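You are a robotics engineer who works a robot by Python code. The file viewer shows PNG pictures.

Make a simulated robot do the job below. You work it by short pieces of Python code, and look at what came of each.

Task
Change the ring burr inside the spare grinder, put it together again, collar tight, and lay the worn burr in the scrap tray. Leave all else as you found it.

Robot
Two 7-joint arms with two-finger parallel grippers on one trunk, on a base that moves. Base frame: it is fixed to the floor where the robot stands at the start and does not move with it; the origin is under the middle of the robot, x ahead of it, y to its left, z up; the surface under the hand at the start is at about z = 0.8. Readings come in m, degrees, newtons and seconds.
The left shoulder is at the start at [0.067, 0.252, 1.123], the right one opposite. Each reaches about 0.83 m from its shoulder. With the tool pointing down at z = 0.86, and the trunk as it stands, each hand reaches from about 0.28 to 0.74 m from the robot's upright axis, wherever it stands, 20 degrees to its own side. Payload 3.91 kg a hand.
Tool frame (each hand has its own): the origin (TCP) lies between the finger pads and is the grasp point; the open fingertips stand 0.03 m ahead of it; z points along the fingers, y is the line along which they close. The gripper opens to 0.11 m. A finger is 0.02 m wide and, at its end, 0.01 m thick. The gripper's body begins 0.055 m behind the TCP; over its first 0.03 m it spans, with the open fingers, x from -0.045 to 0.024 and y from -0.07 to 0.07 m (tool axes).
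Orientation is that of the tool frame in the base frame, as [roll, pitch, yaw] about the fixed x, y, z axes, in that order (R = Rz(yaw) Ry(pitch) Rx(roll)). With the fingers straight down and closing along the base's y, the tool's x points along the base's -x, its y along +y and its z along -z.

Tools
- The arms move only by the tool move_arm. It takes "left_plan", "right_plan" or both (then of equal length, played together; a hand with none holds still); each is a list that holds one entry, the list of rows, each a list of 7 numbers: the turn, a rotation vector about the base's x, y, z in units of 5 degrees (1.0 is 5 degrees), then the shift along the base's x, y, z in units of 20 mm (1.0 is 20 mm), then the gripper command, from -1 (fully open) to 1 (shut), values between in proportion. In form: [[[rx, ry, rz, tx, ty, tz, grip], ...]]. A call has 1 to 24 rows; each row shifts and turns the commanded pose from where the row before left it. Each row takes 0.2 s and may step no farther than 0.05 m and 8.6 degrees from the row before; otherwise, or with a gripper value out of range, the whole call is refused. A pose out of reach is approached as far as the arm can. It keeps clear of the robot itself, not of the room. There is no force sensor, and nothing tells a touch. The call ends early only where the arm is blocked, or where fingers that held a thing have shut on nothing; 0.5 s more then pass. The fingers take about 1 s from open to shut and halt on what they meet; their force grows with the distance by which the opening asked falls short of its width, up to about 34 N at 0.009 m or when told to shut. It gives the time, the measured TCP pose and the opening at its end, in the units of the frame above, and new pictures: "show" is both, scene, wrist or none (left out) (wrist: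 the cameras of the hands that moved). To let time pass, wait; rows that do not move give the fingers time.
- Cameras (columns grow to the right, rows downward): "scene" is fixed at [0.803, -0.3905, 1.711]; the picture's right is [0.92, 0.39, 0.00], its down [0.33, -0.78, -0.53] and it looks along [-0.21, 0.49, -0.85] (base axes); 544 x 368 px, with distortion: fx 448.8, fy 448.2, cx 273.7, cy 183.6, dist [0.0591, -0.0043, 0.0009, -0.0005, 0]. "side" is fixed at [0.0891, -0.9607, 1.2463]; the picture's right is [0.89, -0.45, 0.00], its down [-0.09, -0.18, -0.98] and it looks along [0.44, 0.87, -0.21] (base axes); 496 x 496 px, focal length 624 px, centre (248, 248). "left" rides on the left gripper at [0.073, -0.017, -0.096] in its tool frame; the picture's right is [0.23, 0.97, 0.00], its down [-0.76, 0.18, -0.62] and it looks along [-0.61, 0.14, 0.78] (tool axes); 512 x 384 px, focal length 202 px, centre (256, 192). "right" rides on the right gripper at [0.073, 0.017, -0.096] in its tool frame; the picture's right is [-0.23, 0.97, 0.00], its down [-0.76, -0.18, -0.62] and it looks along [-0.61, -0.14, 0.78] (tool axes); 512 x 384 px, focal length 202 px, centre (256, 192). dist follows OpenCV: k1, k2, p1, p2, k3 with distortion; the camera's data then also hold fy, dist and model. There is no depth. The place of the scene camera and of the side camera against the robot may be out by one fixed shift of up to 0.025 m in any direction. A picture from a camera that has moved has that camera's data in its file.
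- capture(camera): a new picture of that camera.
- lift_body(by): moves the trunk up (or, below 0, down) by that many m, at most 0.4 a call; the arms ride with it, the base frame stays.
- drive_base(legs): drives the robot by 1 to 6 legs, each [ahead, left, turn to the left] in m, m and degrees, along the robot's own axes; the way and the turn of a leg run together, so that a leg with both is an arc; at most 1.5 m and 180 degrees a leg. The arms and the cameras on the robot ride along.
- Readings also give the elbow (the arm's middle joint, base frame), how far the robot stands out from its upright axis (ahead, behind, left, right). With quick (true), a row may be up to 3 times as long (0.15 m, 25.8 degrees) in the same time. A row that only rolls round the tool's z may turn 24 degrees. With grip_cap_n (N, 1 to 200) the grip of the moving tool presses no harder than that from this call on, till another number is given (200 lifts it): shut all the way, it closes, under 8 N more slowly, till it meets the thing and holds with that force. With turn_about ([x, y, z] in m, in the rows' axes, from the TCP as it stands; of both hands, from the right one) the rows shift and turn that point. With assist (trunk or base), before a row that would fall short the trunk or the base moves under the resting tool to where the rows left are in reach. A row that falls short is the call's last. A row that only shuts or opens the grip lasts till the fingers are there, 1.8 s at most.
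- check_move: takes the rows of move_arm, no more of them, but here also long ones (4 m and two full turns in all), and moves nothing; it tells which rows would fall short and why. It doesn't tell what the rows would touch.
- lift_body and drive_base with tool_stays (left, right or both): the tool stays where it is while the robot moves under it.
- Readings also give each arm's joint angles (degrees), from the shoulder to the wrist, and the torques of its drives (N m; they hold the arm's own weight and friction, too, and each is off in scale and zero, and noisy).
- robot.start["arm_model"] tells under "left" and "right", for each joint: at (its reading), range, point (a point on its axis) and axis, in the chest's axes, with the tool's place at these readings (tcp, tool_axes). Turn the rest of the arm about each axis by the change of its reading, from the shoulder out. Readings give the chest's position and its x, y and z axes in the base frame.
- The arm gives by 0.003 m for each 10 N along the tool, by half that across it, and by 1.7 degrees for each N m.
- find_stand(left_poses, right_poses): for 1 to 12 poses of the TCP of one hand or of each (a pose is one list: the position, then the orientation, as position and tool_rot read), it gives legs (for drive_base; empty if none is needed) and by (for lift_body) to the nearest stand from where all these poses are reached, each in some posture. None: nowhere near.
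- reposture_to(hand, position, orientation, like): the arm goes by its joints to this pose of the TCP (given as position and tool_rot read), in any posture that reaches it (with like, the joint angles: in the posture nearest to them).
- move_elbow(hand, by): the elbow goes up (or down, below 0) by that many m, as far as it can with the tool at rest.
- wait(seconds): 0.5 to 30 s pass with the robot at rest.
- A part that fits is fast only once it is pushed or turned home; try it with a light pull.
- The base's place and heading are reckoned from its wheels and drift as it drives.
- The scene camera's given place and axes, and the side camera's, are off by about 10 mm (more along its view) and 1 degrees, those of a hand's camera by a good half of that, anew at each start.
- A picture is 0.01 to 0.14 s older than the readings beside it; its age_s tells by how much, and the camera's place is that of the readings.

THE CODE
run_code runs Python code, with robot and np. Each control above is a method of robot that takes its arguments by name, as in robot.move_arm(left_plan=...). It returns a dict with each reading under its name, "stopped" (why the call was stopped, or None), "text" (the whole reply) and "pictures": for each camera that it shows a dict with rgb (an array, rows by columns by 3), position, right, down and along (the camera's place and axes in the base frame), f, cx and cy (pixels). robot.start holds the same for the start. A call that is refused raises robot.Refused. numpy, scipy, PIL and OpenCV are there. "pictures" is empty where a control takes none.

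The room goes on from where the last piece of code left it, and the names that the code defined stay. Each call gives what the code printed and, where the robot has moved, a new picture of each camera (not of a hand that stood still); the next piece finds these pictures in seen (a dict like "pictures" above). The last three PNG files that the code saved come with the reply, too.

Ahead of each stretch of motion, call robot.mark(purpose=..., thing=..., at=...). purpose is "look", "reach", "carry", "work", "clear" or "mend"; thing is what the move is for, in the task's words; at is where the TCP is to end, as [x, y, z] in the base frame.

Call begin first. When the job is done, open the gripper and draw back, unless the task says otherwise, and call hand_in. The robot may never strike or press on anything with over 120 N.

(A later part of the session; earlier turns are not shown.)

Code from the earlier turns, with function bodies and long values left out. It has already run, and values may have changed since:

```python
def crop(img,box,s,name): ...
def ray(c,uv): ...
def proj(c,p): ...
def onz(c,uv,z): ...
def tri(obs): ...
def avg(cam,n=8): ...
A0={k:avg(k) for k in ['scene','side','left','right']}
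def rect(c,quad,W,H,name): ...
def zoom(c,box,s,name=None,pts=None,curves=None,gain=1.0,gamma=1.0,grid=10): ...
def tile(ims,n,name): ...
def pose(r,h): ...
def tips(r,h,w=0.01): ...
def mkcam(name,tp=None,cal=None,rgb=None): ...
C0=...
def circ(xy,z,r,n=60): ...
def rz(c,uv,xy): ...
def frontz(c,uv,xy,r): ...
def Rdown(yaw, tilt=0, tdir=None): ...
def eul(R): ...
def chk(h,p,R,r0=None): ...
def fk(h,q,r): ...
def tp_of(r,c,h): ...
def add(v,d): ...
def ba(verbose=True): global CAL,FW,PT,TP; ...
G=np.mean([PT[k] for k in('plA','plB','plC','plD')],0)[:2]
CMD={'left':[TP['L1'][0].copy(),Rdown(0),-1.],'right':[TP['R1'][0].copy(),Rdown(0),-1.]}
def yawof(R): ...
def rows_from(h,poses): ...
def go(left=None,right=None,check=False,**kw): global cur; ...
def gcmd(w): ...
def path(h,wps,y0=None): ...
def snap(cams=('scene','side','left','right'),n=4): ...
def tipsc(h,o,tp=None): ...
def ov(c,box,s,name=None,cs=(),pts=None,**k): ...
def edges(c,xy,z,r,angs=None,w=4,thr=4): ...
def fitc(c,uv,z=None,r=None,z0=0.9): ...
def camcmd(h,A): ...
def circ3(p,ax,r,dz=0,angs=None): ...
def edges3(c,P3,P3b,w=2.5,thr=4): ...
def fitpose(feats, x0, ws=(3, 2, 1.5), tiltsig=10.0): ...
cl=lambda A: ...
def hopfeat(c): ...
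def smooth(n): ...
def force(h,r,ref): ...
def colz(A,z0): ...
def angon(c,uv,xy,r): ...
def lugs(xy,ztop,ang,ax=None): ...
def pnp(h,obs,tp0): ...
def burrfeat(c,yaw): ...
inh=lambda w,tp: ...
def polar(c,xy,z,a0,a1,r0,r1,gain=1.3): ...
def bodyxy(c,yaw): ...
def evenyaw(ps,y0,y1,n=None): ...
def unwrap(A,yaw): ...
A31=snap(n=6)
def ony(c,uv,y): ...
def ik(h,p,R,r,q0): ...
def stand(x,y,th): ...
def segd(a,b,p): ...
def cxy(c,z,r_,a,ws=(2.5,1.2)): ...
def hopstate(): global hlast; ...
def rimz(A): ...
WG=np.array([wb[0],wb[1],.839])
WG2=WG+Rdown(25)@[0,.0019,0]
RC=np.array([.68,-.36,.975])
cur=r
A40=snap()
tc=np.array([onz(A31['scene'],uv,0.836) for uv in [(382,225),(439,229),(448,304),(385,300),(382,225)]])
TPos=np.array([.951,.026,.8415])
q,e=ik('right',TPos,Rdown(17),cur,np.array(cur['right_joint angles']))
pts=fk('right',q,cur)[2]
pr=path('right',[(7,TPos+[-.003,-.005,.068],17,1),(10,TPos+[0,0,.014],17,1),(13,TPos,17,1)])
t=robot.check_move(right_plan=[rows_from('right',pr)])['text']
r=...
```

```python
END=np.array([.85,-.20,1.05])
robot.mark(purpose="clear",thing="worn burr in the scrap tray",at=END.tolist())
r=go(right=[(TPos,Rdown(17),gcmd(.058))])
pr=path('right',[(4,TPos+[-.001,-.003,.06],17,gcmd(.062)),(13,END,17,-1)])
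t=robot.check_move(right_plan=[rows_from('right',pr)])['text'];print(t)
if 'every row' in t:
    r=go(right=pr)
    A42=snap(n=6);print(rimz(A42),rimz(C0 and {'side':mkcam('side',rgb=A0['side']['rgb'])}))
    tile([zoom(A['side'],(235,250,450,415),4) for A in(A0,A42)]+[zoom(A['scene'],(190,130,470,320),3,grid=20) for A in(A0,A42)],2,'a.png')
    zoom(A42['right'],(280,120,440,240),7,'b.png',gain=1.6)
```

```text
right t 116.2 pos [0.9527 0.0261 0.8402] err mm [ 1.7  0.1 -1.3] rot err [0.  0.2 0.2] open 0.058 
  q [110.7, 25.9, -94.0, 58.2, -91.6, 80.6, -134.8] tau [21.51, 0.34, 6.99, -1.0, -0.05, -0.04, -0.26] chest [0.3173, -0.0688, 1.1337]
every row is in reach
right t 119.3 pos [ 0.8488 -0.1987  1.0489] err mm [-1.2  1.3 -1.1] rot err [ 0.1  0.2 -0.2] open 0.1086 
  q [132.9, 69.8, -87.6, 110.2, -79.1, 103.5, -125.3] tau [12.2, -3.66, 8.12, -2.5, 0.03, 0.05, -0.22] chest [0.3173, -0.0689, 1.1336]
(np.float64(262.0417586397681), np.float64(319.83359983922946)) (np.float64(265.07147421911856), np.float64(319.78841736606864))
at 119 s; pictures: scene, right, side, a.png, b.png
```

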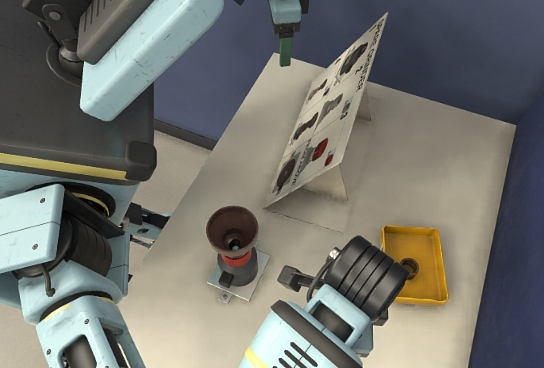

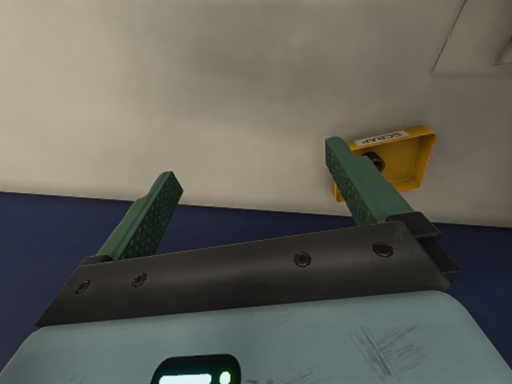

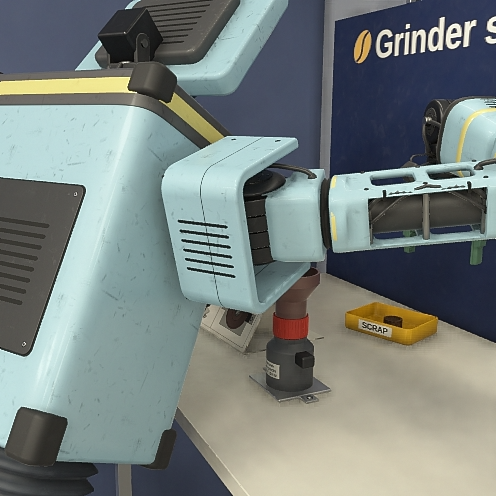

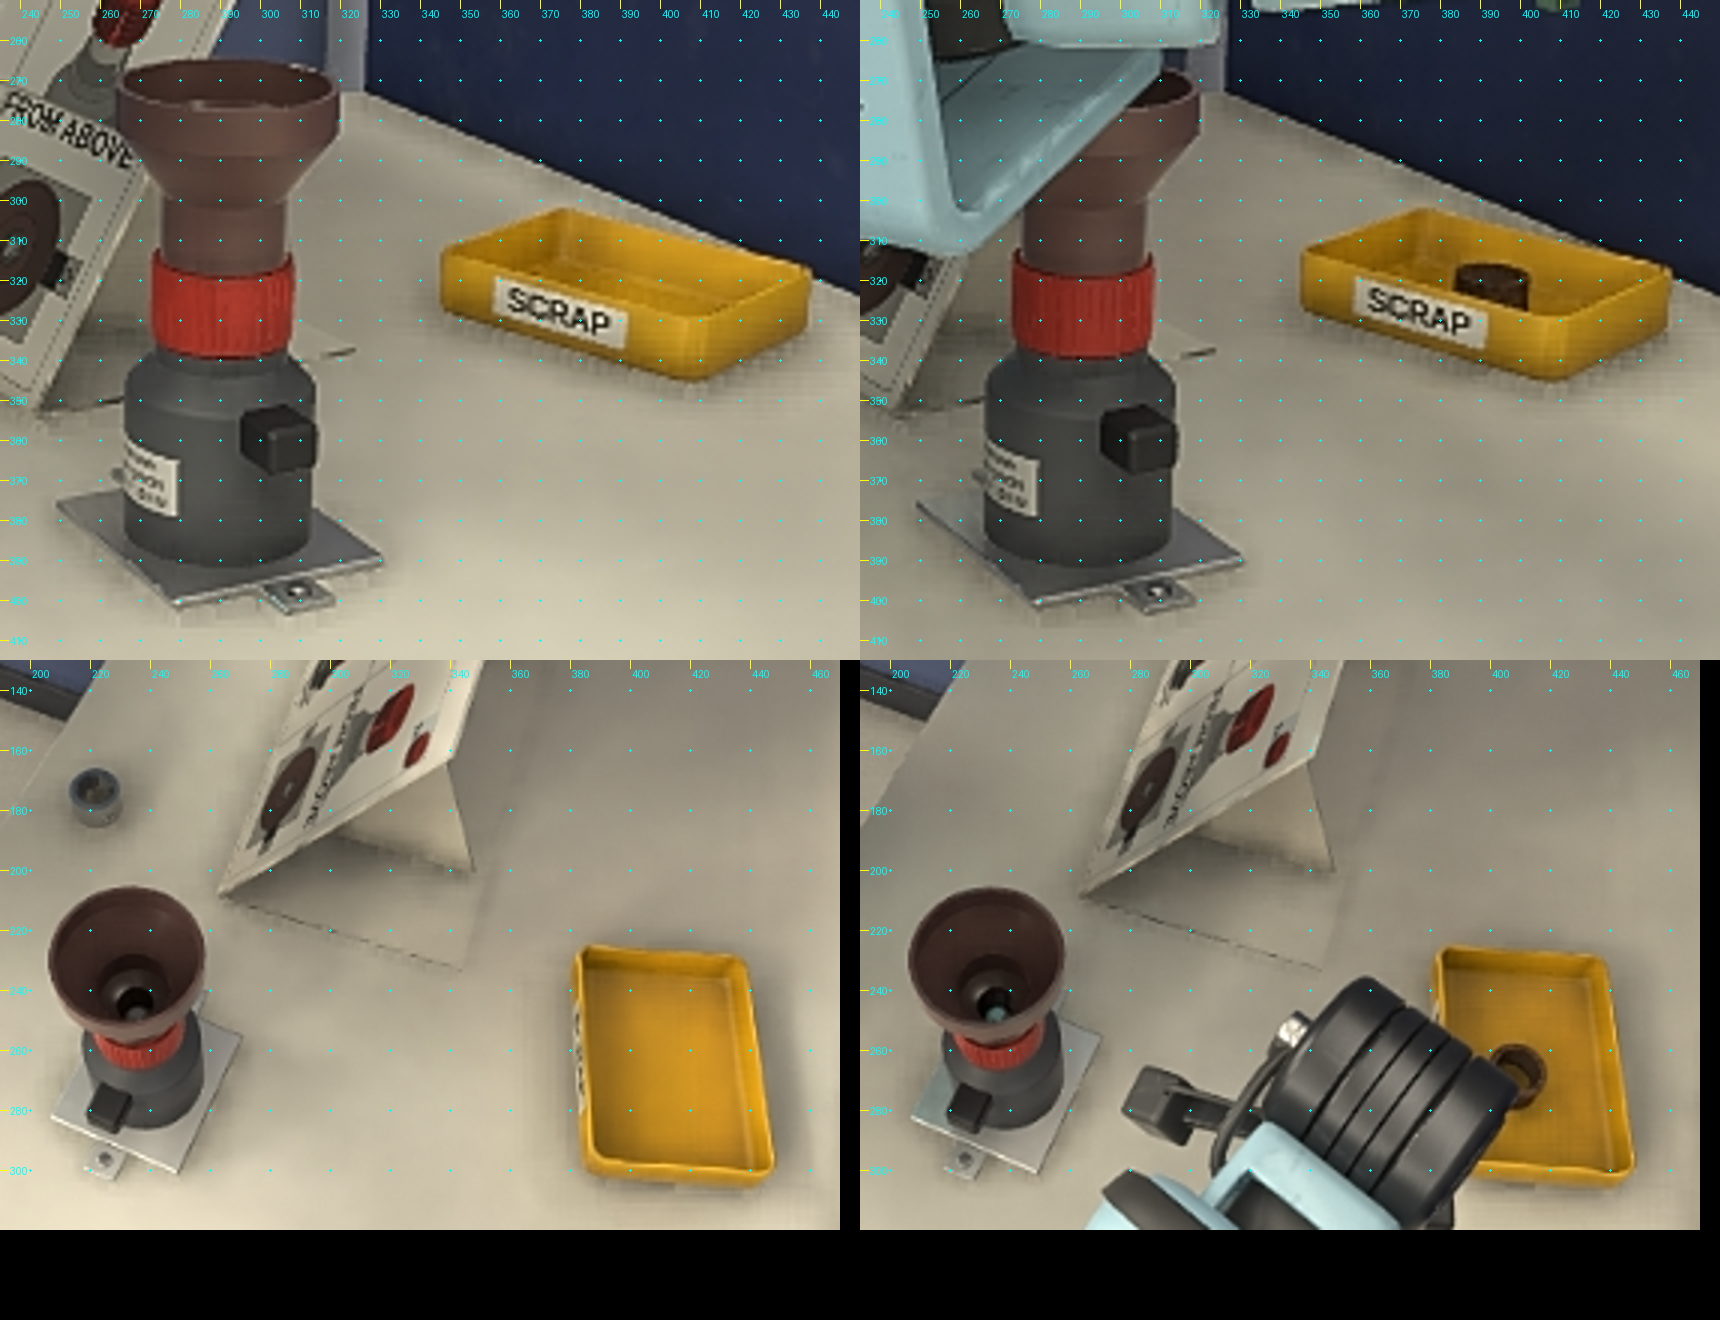

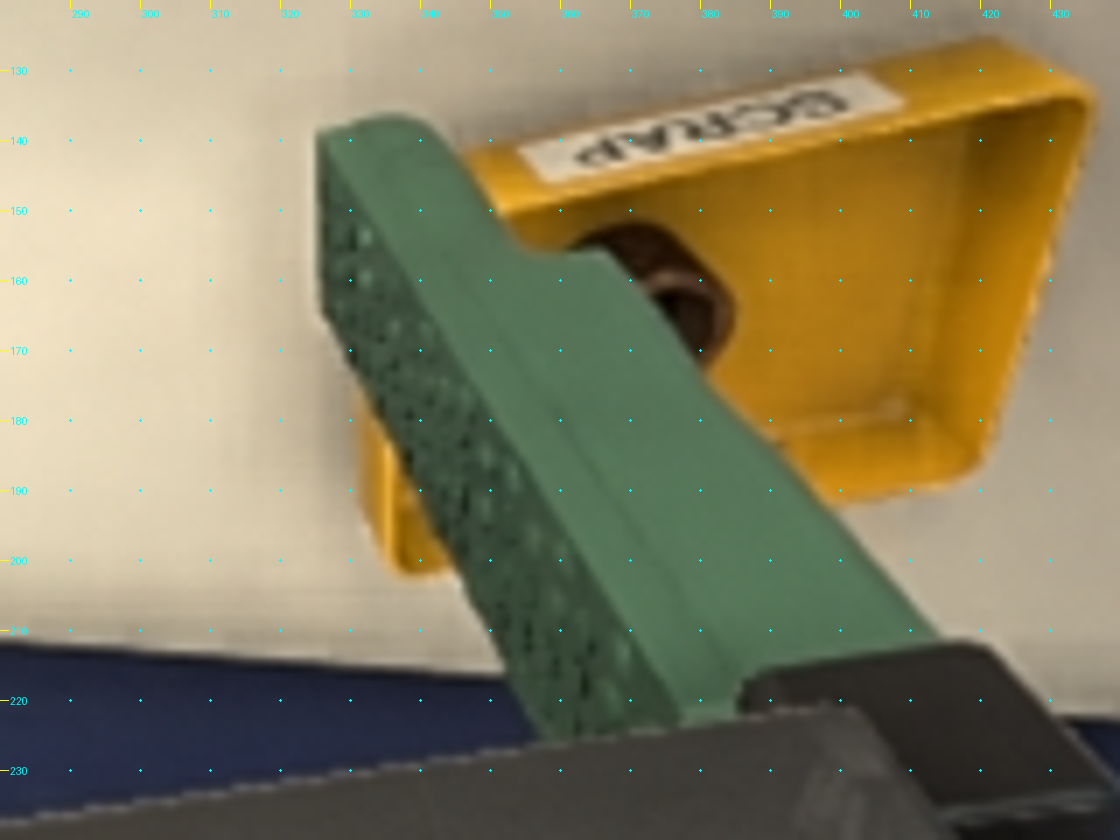

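Request:
hand_in()

```text
Handed in.
```

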